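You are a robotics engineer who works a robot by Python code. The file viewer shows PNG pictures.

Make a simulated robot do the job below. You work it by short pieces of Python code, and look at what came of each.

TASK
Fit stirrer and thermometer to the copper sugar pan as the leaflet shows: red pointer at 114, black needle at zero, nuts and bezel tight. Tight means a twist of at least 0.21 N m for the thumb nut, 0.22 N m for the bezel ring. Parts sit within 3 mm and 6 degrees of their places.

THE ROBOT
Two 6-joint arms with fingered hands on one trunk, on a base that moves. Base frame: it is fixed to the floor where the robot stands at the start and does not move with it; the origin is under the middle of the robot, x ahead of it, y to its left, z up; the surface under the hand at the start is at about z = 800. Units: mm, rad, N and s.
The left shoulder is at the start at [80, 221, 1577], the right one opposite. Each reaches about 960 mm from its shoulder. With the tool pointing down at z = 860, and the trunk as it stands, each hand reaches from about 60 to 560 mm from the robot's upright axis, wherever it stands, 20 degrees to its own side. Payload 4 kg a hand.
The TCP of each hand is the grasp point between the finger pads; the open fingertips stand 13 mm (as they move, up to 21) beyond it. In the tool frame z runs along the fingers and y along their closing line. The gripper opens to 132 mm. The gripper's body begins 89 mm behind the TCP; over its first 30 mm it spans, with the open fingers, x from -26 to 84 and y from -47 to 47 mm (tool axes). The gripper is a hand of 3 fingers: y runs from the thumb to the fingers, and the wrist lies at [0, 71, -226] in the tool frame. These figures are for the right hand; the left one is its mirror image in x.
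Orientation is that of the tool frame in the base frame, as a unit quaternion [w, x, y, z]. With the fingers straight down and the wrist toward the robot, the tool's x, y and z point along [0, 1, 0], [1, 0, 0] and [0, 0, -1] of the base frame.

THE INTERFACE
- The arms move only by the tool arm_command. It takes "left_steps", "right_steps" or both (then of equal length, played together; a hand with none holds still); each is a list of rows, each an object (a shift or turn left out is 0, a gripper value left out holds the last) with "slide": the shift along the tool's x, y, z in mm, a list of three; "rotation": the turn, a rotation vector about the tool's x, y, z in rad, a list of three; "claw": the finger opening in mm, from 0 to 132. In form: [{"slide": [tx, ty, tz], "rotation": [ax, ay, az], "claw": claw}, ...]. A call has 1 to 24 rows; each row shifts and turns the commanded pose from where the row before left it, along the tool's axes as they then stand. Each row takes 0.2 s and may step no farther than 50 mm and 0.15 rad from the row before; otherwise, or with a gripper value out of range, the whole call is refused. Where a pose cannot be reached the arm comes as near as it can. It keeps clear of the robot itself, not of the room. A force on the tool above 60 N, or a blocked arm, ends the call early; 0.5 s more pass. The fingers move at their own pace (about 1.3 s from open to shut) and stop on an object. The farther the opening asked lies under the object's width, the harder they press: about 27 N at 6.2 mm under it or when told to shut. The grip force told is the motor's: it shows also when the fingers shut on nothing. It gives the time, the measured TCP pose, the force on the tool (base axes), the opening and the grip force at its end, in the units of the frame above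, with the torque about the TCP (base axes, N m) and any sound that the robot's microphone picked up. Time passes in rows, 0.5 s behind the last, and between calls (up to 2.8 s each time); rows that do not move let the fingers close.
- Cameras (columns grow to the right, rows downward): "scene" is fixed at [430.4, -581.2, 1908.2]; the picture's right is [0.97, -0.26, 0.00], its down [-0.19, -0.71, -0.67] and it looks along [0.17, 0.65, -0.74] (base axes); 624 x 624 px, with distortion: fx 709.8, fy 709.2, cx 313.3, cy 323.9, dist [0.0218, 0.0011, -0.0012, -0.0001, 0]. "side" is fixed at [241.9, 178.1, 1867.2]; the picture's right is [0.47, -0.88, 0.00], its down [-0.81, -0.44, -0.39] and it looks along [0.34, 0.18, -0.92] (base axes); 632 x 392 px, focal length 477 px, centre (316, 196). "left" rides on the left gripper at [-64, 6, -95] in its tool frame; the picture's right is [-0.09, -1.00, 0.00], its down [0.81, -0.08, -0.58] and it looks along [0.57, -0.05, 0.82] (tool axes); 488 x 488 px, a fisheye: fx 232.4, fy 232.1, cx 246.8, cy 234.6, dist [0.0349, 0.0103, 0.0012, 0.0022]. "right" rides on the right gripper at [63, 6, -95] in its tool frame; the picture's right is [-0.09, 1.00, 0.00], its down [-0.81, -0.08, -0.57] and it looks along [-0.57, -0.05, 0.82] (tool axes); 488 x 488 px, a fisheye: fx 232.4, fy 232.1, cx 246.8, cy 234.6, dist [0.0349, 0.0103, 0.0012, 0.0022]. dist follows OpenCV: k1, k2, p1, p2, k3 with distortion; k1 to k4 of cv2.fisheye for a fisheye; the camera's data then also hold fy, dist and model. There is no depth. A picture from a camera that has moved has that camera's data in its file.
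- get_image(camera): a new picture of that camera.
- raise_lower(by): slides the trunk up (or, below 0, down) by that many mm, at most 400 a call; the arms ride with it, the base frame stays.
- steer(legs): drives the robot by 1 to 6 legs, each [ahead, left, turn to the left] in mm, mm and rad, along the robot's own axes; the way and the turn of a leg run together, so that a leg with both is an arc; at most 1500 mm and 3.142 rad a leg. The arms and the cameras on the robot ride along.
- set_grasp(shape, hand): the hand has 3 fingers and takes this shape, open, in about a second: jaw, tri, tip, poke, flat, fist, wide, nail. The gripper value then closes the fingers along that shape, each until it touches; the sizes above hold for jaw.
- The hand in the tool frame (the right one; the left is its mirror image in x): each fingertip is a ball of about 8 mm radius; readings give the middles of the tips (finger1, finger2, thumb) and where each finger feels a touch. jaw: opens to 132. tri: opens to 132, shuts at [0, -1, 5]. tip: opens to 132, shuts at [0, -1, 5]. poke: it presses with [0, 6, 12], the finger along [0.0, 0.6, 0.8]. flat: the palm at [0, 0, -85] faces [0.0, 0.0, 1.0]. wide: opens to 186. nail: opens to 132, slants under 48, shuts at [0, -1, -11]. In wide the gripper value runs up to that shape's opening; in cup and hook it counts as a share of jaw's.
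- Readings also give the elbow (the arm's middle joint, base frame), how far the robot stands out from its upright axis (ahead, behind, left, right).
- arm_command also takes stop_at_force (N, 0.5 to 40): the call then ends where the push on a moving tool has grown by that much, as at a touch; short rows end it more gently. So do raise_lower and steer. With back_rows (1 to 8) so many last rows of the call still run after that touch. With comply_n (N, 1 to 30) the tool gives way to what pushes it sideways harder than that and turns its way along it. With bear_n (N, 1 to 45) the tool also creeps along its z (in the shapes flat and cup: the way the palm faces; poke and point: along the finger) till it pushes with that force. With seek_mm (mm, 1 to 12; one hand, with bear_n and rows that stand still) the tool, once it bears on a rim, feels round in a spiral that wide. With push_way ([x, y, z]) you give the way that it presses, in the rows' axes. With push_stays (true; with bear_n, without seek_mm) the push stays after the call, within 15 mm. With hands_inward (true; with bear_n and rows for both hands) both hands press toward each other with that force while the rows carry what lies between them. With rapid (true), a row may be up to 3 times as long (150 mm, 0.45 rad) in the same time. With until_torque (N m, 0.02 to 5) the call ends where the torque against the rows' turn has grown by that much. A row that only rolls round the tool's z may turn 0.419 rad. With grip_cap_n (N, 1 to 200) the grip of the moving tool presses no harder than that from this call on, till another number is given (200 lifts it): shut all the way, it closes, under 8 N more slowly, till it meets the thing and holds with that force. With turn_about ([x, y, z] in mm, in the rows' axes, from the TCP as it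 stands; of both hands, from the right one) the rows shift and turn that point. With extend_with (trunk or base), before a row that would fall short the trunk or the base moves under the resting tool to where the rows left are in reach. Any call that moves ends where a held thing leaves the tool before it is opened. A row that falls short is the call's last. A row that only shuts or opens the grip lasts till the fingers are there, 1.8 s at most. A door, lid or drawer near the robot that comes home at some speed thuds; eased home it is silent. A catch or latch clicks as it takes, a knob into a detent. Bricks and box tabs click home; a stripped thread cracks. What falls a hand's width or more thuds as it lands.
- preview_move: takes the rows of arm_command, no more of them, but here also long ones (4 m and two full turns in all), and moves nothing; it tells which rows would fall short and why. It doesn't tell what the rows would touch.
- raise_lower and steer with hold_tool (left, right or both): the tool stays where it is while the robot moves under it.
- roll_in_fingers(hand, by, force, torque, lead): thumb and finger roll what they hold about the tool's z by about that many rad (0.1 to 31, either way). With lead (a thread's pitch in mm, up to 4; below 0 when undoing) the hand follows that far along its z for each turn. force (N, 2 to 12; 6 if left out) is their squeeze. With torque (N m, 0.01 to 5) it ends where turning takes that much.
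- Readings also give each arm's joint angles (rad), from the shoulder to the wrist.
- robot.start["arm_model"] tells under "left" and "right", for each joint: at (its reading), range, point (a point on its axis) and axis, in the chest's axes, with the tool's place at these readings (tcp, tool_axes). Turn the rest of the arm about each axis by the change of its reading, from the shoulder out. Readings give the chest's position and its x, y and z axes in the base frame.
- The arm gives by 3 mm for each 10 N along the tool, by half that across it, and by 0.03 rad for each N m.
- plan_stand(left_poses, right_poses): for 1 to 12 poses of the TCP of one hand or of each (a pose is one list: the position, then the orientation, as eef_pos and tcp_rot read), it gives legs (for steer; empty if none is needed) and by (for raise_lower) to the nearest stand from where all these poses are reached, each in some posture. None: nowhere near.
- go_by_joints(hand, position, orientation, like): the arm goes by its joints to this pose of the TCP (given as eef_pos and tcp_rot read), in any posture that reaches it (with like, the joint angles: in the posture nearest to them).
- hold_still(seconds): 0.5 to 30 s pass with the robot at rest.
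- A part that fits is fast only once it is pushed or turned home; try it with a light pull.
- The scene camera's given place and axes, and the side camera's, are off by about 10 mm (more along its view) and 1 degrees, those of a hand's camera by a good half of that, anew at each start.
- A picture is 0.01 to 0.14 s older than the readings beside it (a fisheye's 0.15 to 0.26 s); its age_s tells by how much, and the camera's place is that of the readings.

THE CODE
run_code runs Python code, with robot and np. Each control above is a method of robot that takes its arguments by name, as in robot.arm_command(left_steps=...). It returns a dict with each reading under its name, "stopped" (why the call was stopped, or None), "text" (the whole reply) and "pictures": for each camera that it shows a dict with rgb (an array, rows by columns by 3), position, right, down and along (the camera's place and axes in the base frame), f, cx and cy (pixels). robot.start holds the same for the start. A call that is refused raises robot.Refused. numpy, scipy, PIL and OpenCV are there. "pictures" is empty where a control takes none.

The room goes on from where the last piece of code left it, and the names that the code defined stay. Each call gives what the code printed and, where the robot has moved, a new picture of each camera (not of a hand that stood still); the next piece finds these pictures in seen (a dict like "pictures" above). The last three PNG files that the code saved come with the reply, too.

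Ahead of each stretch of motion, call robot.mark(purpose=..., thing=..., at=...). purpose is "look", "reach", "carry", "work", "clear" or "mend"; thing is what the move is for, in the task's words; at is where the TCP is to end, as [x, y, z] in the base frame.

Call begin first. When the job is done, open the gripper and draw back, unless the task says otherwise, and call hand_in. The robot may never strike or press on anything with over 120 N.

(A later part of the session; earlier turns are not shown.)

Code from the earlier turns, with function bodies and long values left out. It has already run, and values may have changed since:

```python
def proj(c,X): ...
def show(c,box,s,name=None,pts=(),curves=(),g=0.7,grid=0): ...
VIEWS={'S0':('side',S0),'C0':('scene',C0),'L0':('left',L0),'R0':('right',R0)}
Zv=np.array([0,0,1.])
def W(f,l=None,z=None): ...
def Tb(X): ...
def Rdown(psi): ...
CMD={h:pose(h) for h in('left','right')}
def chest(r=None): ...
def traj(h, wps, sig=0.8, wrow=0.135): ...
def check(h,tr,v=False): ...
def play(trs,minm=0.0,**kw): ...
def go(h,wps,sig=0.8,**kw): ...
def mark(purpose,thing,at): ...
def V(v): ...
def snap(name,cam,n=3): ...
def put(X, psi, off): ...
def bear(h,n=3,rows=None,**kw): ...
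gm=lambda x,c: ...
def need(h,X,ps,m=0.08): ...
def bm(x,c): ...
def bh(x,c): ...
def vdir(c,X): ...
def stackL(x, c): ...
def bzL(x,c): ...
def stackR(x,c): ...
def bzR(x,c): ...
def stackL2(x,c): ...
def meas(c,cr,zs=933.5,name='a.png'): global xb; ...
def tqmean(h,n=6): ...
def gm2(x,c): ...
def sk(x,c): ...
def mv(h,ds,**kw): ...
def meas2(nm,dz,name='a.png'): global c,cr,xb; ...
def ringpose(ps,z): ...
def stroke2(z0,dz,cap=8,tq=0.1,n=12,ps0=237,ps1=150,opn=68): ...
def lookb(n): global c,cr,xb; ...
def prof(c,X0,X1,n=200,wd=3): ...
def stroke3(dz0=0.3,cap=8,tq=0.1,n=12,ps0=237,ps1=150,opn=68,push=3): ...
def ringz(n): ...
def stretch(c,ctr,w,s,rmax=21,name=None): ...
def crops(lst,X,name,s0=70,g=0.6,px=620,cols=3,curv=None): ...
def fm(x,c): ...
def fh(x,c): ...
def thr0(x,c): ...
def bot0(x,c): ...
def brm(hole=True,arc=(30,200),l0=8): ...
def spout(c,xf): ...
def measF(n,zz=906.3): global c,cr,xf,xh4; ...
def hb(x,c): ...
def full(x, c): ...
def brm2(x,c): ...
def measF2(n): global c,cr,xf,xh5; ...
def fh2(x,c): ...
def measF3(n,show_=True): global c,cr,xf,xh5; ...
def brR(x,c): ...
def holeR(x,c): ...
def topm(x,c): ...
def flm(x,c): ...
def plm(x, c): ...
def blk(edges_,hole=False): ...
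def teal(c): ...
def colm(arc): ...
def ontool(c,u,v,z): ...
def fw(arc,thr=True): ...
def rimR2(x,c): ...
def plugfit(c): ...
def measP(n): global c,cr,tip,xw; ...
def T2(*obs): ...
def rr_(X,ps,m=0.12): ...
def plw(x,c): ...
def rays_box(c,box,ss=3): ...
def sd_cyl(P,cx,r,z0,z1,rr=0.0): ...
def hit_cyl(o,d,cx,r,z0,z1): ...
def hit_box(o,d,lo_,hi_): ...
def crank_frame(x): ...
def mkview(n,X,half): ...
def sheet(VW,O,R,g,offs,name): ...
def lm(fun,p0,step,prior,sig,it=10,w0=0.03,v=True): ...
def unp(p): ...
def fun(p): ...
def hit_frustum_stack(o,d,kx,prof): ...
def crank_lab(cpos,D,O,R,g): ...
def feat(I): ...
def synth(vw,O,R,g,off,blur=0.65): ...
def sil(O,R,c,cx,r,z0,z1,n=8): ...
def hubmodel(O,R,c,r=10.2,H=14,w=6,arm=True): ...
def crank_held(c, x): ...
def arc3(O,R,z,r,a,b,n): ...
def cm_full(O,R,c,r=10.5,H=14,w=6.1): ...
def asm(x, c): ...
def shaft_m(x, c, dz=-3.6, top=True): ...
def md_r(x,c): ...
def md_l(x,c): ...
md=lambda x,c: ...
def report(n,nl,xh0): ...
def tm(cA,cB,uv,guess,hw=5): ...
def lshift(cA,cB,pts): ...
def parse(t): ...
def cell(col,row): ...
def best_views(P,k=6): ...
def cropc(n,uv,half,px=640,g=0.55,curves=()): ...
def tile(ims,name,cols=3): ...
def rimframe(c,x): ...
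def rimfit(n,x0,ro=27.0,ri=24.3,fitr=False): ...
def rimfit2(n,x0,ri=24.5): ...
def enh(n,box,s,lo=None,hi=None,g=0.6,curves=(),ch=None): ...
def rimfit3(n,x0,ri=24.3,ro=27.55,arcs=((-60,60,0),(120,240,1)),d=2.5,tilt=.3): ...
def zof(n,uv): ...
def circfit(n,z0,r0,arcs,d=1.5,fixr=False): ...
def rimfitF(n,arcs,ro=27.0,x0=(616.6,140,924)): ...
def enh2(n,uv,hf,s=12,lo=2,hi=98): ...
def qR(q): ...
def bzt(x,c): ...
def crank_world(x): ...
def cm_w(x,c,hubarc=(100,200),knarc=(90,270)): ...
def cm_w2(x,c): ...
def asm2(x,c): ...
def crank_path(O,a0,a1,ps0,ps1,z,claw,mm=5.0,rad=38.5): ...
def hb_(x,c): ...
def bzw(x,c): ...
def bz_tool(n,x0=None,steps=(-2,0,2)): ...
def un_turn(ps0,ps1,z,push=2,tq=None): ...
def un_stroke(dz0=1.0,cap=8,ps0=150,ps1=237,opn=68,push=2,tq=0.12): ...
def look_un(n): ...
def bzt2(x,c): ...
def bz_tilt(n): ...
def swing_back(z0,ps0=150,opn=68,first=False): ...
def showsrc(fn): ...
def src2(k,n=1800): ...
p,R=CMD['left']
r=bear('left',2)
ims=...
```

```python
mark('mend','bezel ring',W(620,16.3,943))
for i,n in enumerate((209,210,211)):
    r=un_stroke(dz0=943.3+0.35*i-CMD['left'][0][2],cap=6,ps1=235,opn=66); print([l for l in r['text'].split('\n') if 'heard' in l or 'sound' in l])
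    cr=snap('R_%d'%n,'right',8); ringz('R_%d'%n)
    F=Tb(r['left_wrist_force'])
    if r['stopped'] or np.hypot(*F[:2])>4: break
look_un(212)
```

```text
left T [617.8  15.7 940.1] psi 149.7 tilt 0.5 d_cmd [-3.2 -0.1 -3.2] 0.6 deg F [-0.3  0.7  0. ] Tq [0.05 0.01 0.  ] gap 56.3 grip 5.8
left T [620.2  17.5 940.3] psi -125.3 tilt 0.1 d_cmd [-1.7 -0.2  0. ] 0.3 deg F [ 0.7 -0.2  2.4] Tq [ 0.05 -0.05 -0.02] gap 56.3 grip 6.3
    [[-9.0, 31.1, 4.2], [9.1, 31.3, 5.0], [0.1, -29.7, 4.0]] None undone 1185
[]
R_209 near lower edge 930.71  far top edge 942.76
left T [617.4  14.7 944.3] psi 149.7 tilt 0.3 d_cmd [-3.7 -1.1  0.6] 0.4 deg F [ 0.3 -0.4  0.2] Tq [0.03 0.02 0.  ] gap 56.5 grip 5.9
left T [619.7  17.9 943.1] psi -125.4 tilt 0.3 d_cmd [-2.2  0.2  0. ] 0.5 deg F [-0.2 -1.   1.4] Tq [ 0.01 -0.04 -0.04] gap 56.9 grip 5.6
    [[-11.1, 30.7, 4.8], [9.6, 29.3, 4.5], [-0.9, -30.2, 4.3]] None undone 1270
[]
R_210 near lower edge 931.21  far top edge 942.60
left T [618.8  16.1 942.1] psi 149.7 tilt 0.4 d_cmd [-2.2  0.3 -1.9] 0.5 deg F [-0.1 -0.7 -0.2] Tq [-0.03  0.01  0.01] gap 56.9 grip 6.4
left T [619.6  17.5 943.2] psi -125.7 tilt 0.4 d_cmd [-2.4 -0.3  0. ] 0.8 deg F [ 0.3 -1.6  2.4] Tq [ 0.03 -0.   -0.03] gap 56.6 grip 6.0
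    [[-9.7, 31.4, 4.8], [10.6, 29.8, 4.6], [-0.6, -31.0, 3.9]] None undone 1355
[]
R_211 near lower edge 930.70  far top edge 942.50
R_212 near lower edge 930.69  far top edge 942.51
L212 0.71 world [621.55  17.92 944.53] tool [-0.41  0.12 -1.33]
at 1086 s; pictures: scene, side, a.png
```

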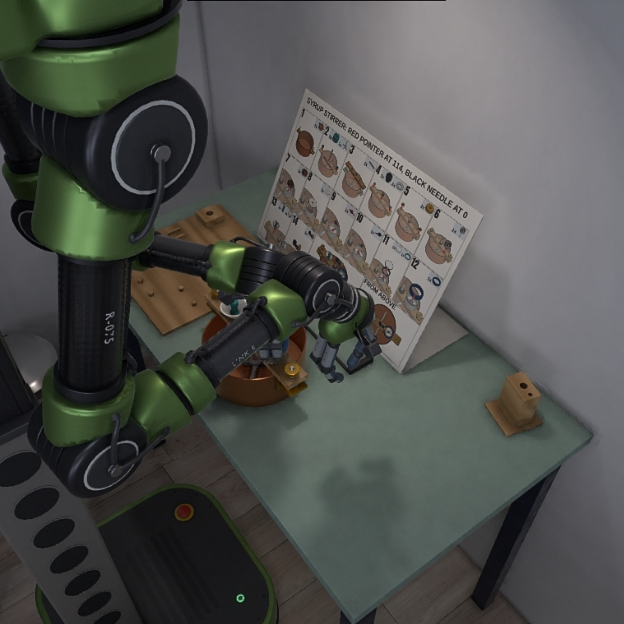

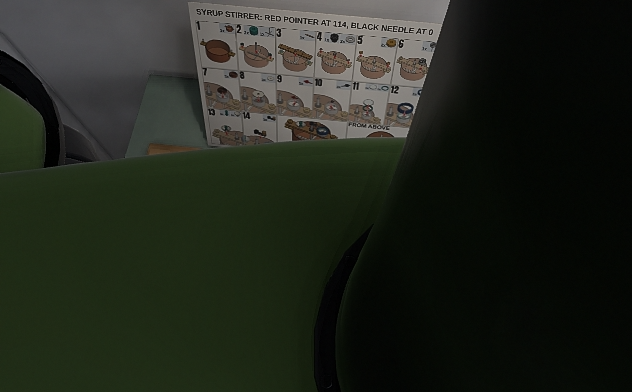

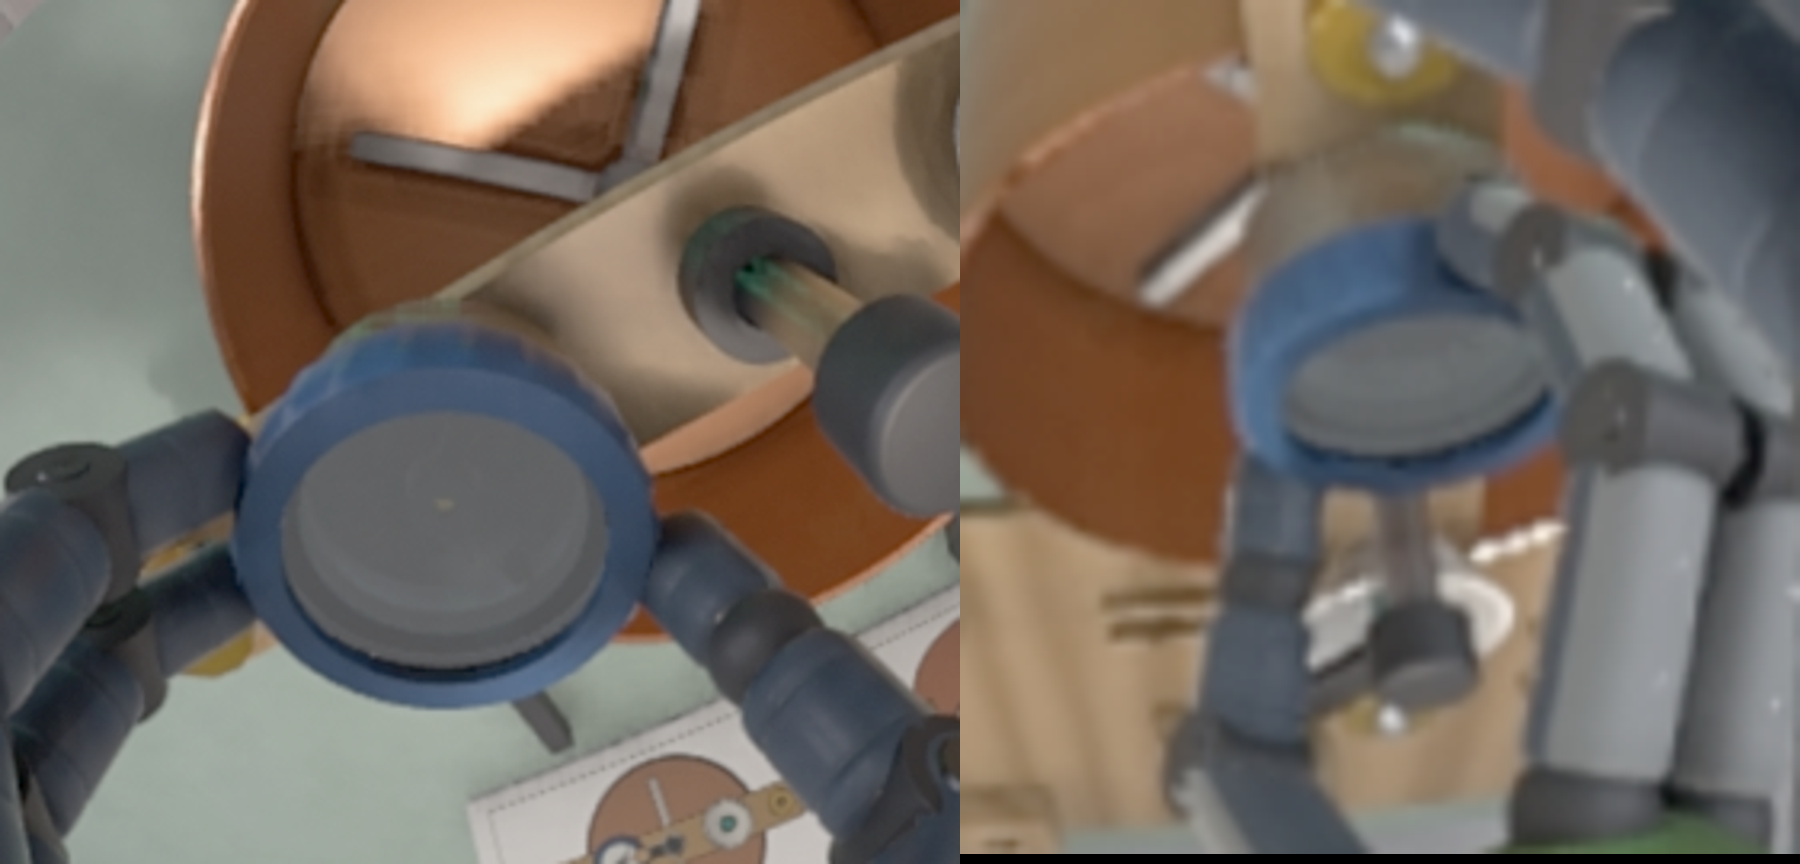

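```python
p,R=CMD['left']
mark('mend','bezel ring',p+Zv*30)
r=go('left',[(p+W(0,0,5.0),R,1.2,0)],sig=0.3,grip_cap_n=8)
print(r['text'].split('\n')[0], r.get('left_touch'), r.get('heard'))
look_un(213)
ims=[show(V(n),(u-50,v-55,u+50,v+60),8,g=0.6) for n in ('R_212','R_213') for u,v in [proj(V(n),W([617,17,930])[None])[0]]]
tile(ims,'b.png',2)
```

```text
left T [620.9  16.5 946.8] psi -125.8 tilt 0.3 d_cmd [-1.1 -1.3 -1.4] 0.8 deg F [ 0.1 -0.5 -0.1] Tq [ 0.02 -0.01 -0.04] gap 56.2 grip 8.3
clock: 1087.7 [[-9.7, 31.2, 4.6], [10.5, 30.5, 5.5], [-1.3, -30.4, 3.3]] None
R_213 near lower edge 934.44  far top edge 944.98
L213 0.69 world [621.33  17.94 949.4 ] tool [-0.61  0.23 -1.2 ]
at 1088 s; pictures: scene, left, side, a.png, b.png
```

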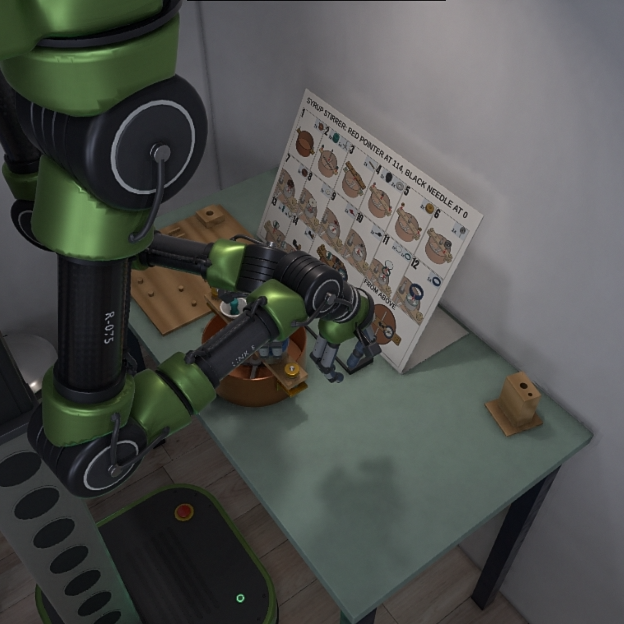

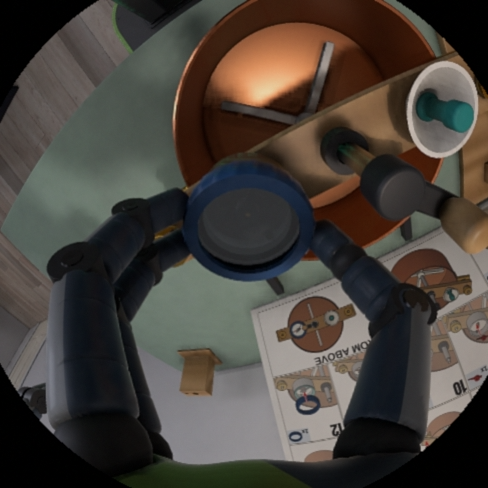

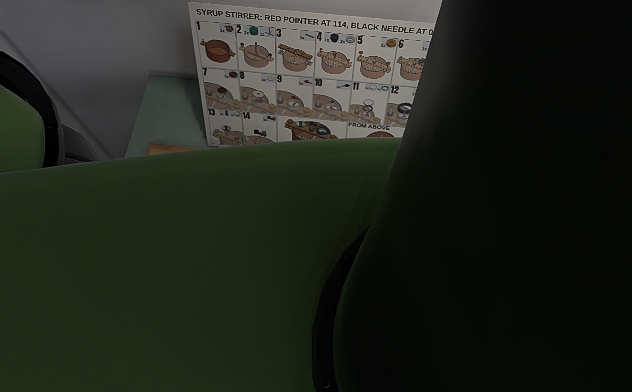

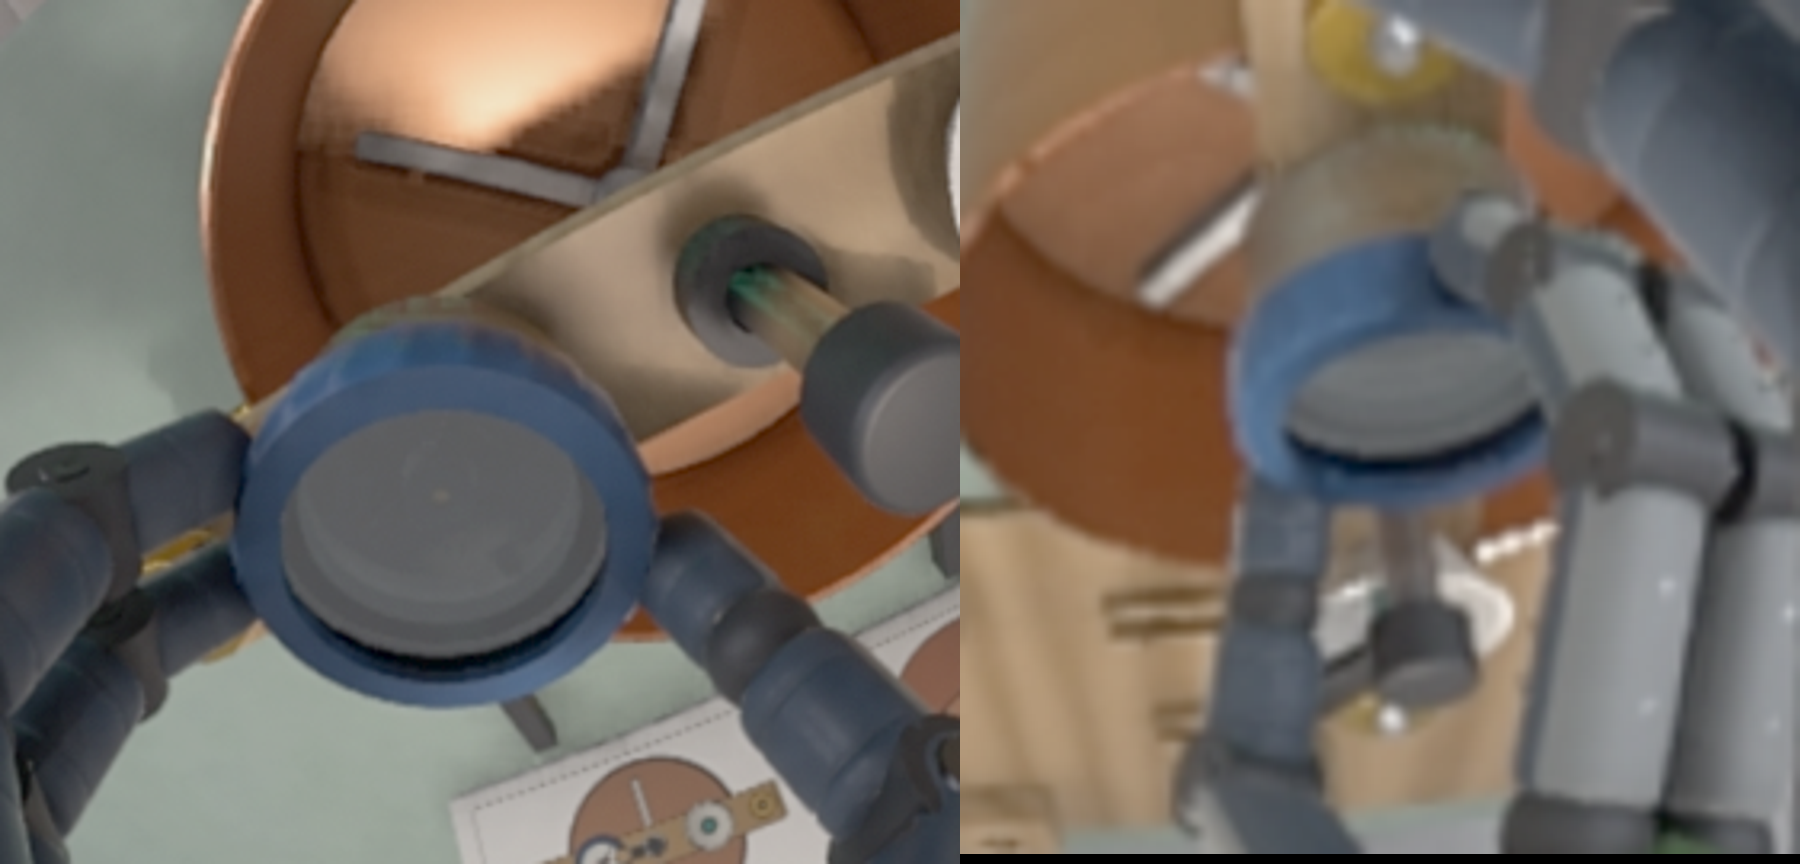

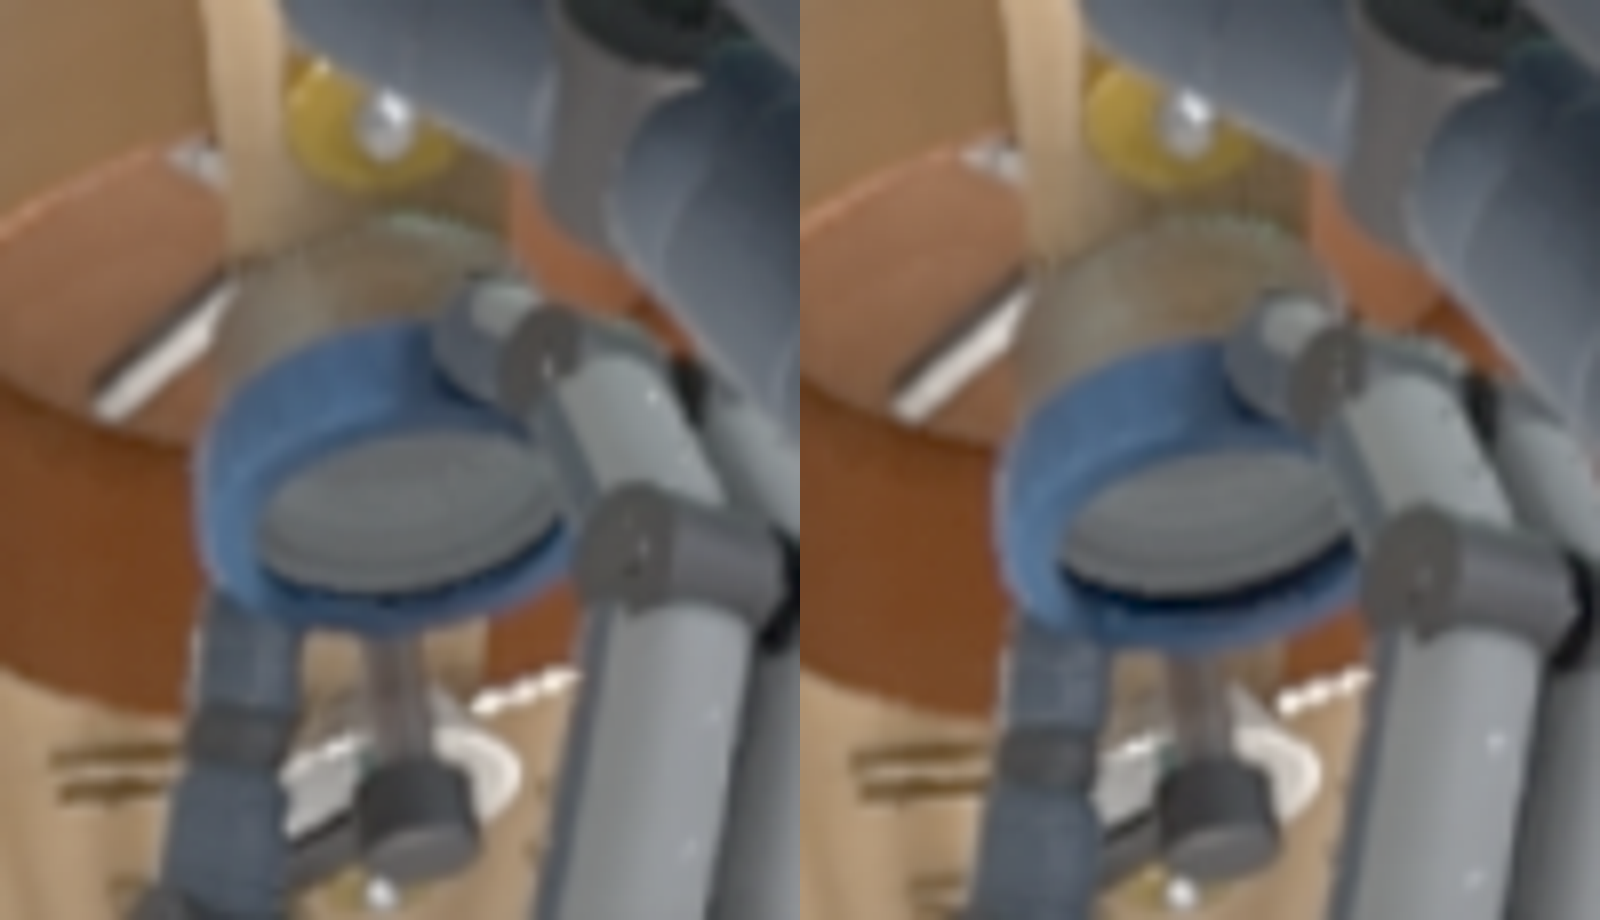

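```python
p,R=CMD['left']
r=go('left',[(p+W(0,0,9.0),R,2.0,0),(p+W(0,0,20.0),R,4.0,0)],sig=0.4,grip_cap_n=11)
print(r['text'].split('\n')[0], r.get('left_touch'), r.get('heard'))
look_un(214)
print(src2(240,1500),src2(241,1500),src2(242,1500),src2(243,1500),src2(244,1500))
tile([show(V('L140'),(60,40,440,400),2.5,g=0.6),show(V('L157'),(0,0,488,488),1.85,g=0.6)],'b.png',2)
```

```text
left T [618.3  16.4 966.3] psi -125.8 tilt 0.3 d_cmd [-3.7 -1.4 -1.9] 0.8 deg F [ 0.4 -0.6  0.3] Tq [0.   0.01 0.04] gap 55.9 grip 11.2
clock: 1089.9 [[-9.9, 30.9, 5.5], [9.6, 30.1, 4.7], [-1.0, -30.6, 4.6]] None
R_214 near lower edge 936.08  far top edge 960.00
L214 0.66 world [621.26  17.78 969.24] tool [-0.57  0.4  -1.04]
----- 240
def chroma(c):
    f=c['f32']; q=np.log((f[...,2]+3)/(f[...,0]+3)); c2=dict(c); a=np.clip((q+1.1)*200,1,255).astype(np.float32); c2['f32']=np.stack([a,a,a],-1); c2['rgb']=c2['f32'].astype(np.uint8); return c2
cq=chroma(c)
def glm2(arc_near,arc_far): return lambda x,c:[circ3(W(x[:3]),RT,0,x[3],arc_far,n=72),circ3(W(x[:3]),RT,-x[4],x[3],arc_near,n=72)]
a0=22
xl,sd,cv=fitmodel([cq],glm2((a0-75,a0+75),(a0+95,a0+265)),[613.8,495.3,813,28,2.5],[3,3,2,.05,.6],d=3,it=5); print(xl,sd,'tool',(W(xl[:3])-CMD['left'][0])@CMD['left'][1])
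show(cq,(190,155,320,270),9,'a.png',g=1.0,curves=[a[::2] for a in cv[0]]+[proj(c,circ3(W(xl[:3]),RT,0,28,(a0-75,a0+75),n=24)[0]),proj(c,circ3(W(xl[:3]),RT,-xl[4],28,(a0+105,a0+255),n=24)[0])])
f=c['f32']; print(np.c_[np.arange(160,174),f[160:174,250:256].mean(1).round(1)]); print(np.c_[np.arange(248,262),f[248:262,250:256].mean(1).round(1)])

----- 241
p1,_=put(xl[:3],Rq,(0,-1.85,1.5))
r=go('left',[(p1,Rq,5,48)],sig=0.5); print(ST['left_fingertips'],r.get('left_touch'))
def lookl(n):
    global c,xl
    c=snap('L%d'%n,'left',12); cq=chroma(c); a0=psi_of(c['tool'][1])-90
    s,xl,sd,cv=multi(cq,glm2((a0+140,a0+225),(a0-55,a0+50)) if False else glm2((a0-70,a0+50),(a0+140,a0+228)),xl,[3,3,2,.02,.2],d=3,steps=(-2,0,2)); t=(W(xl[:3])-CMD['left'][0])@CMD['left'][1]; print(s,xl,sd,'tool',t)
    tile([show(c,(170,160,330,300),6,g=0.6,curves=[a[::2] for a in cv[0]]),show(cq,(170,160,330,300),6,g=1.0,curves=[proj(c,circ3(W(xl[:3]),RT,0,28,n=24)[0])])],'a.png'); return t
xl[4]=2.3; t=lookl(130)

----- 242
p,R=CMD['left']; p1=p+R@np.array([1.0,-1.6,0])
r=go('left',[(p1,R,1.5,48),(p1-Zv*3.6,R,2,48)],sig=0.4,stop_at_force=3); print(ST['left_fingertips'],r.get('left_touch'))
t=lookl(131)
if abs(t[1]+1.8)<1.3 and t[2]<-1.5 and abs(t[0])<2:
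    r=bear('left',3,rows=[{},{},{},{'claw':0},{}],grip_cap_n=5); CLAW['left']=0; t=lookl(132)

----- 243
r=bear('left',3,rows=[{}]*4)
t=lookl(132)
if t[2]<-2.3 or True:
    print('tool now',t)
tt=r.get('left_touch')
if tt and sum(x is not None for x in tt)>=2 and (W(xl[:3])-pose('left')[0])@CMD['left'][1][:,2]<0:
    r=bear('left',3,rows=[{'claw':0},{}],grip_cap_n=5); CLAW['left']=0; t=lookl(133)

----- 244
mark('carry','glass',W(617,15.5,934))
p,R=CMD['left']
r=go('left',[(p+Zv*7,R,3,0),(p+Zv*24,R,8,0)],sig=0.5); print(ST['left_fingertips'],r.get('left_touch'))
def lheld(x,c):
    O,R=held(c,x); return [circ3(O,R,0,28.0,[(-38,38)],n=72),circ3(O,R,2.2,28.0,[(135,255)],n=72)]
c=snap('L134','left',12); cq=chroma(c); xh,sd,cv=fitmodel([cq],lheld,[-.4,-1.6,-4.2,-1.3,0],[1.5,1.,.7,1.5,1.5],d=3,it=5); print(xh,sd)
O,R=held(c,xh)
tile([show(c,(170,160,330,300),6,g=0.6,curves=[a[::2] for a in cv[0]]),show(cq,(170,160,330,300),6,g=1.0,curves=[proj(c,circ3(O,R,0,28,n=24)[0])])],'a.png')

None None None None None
at 1090 s; pictures: scene, left, side, a.png, b.png
```

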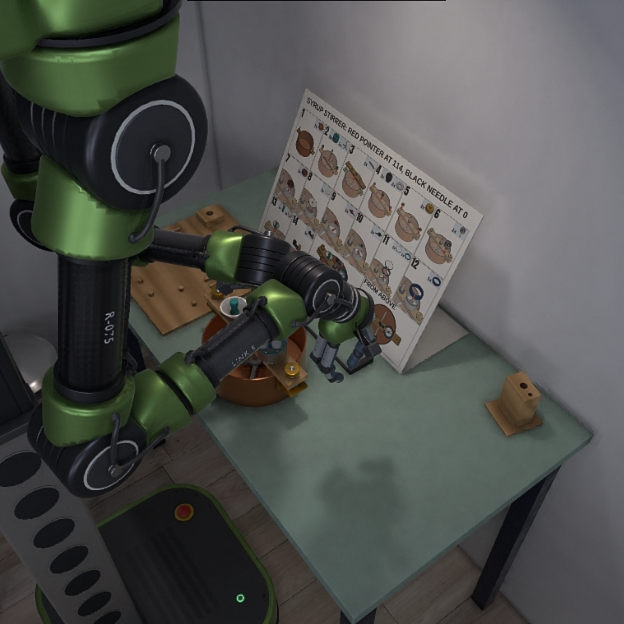

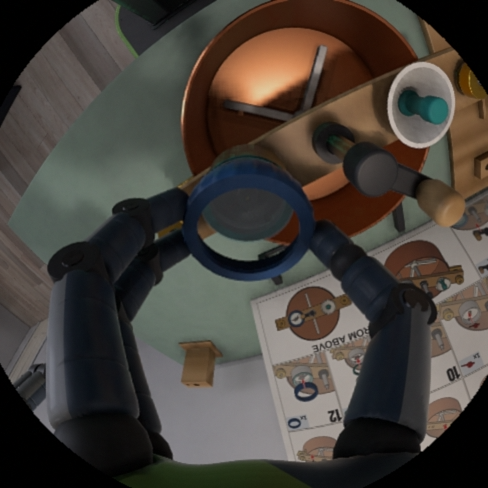

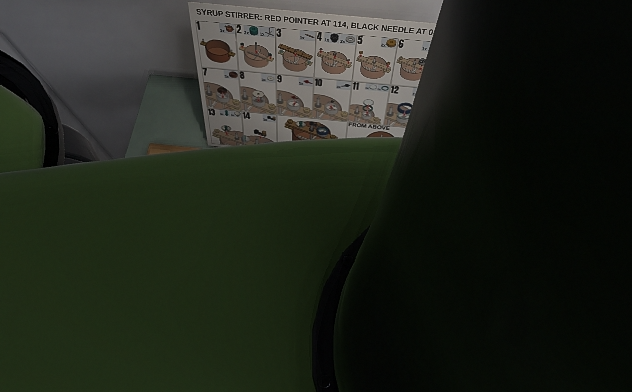

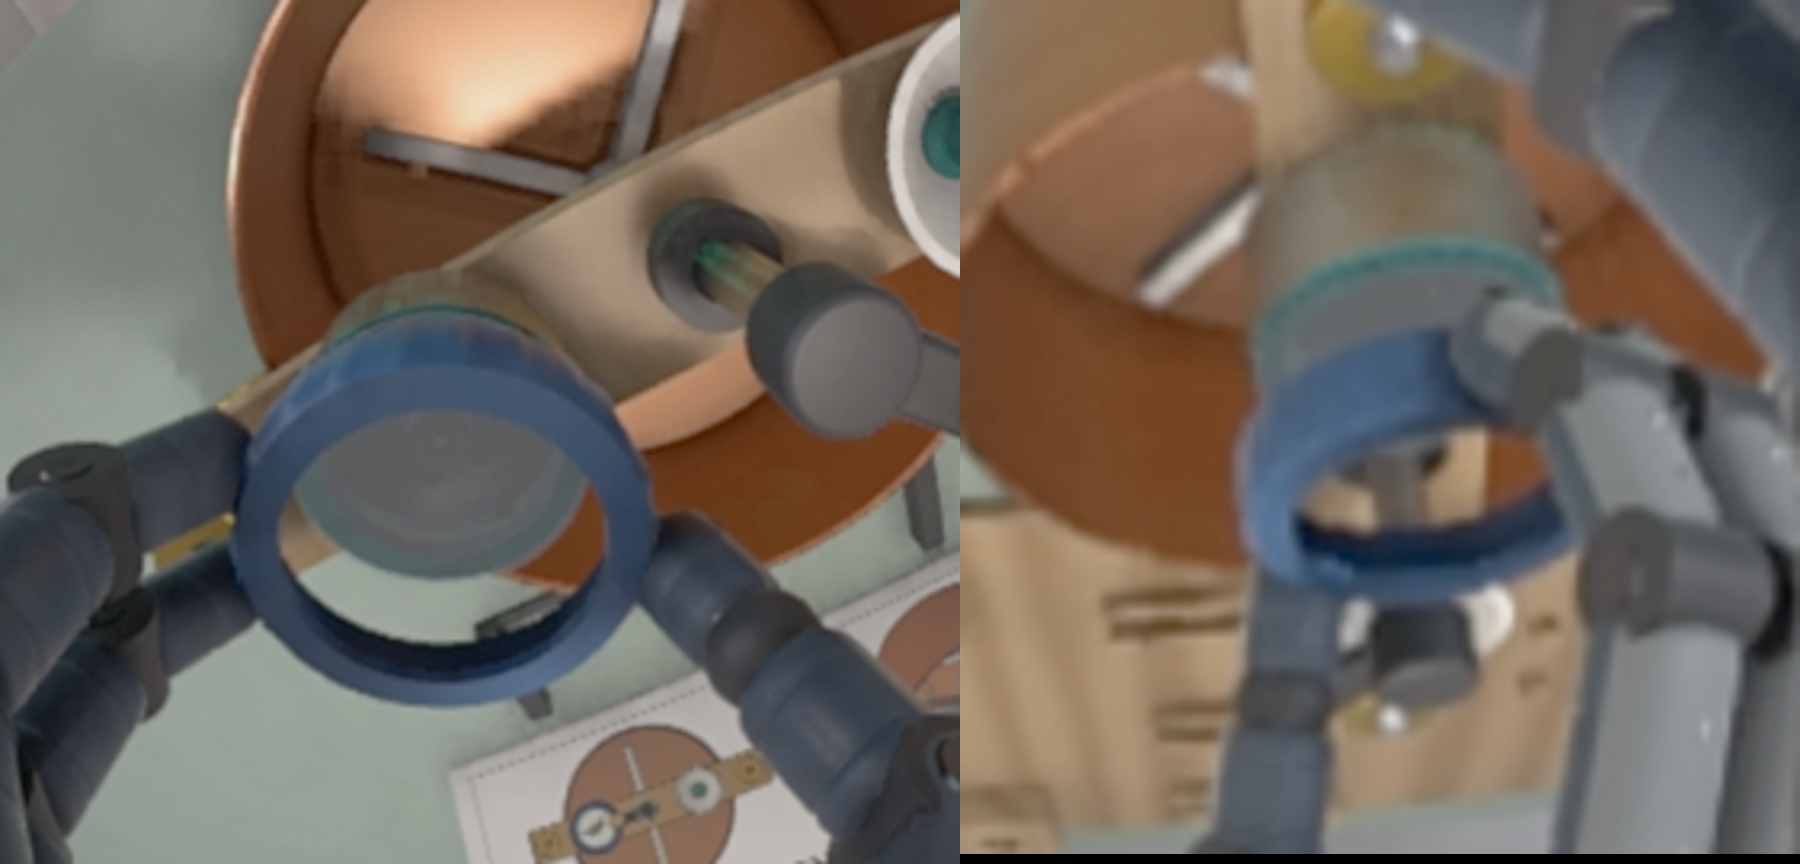

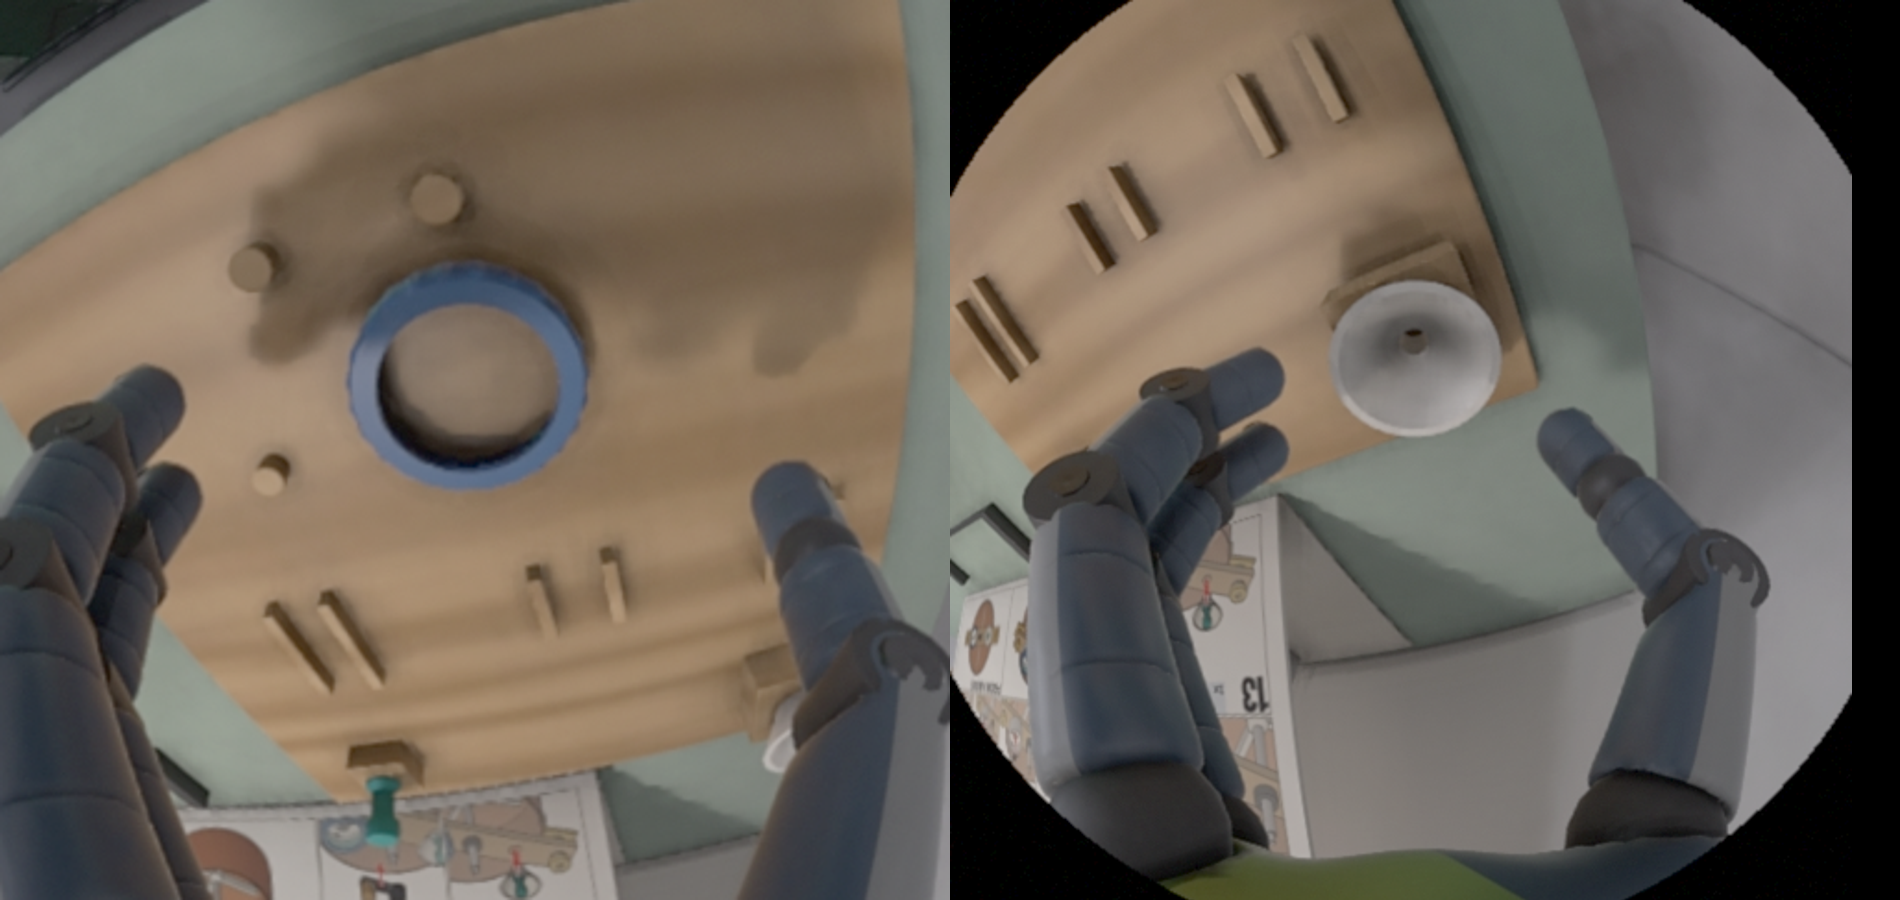

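```python
PB=-113; Rb_=Rdown(PB); XB=np.array([591.6,414.7])
pc,Rc=chest()
pS,_=put((*XB,823.5),Rb_,(-0.5,0.4,-1.0))
wps=[(W(616,18,996),Rdown(235),14,0),(W(604,70,1004),Rdown(237),26,0),(W(598,180,1000),Rdown(240),34,0),(W(596,290,972),Rdown(244),36,0),(W(593,385,905),Rdown(246),32,0),(pS+Zv*40,Rb_,20,0),(pS+Zv*10,Rb_,10,0)]
tr=traj('left',wps); print(len(tr),check('left',tr))
mark('mend','bezel ring',pS)
r=play({'left':tr}); print(r.get('left_touch'))
c=snap('L215','left',4); cr=snap('R_215','right',16); bz_tool('L215')
u,v=proj(cr,W([617,17,930])[None])[0]
tile([show(c,(60,40,440,400),2.5,g=0.6),show(cr,(u-45,v-45,u+45,v+45),10,g=0.6)],'a.png',2)
```

```text
22 0.11773705392941469
left T [592.4 414.8 829. ] psi -113.3 tilt 0.5 d_cmd [ 0.2 -0.1 -3.5] 0.5 deg F [ 0.5 -0.   0. ] Tq [ 0.   -0.02  0.03] gap 55.8 grip 11.1
[[-10.4, 31.5, 5.6], [9.7, 29.7, 4.7], [-1.4, -30.3, 4.3]]
L215 0.68 world [592.15 414.8  833.11] tool [-0.03  0.09 -0.61]
at 1095 s; pictures: scene, left, side, a.png
```

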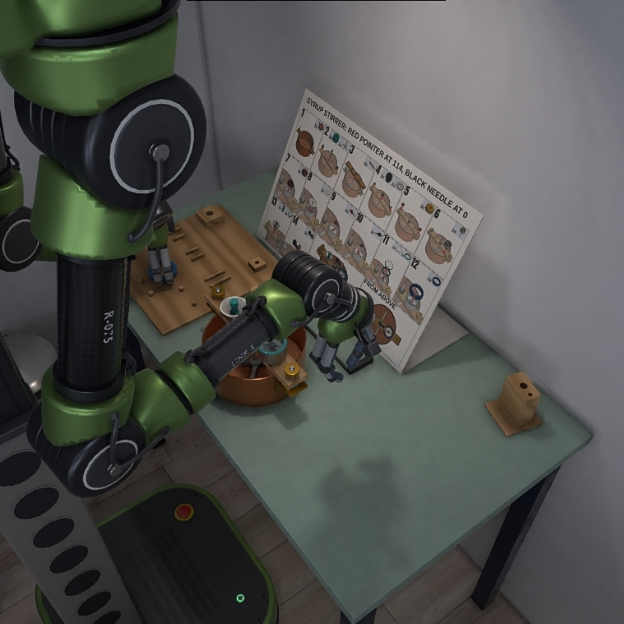

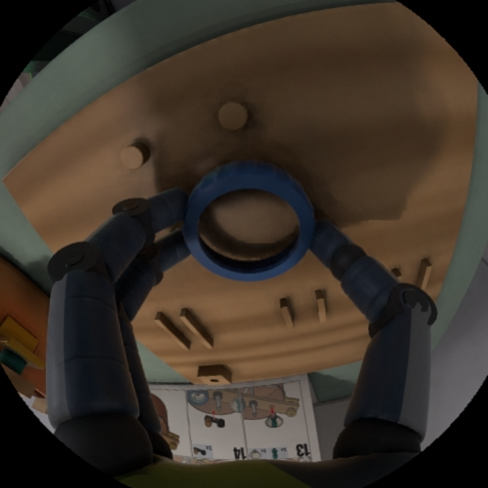

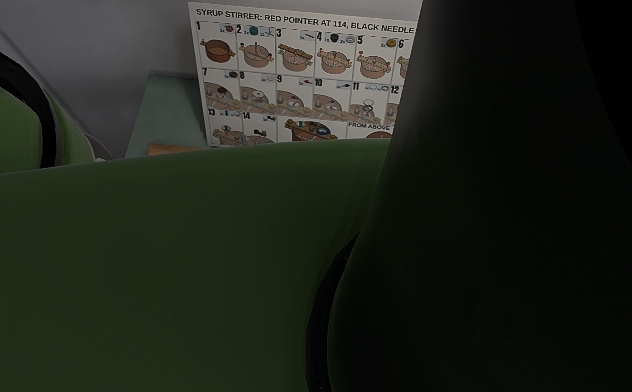

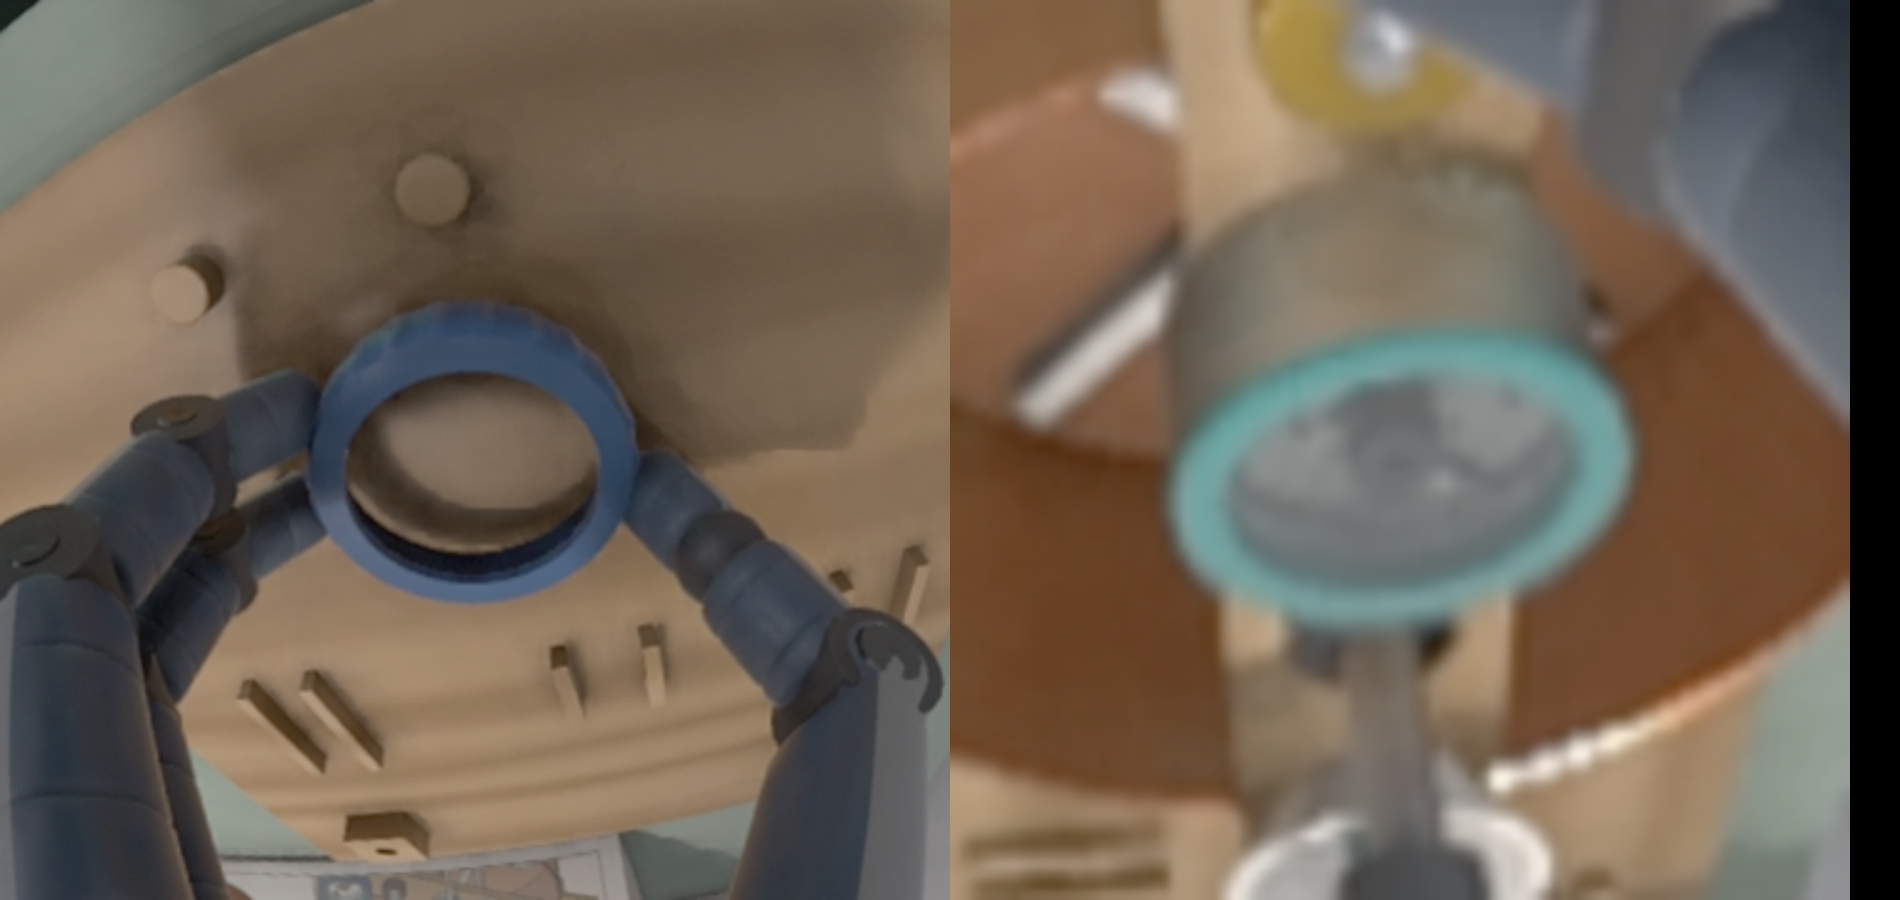

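```python
r=mv('left',[(0,0,-2.5)]*2+[(0,0,-1.2)]*6,stop_at_force=2.5); print(r['text'].split('\n')[0], r.get('left_touch'))
c=snap('L216','left',4); bz_tool('L216'); show(c,(60,40,440,400),2.5,'a.png',g=0.6)
```

```text
STOPPED: stopped in row 4 (left hand): the force on the tool changed by as much as was asked; the commanded pose now lies on the row's line, as far along as the tool got
left T [591.7 414.1 826.2] psi -113.3 tilt 0.5 d_cmd [0. 0. 0.] 0.0 deg F [-0.7 -0.2  0.6] Tq [-0.03 -0.01  0.  ] gap 55.6 grip 11.5
clock: 1096.0 [[-10.8, 30.6, 6.2], [10.1, 30.0, 6.1], [-0.7, -31.1, 5.7]]
L216 0.74 world [591.5  413.85 826.97] tool [-0.09  0.32 -0.77]
at 1096 s; pictures: scene, left, side, a.png
```

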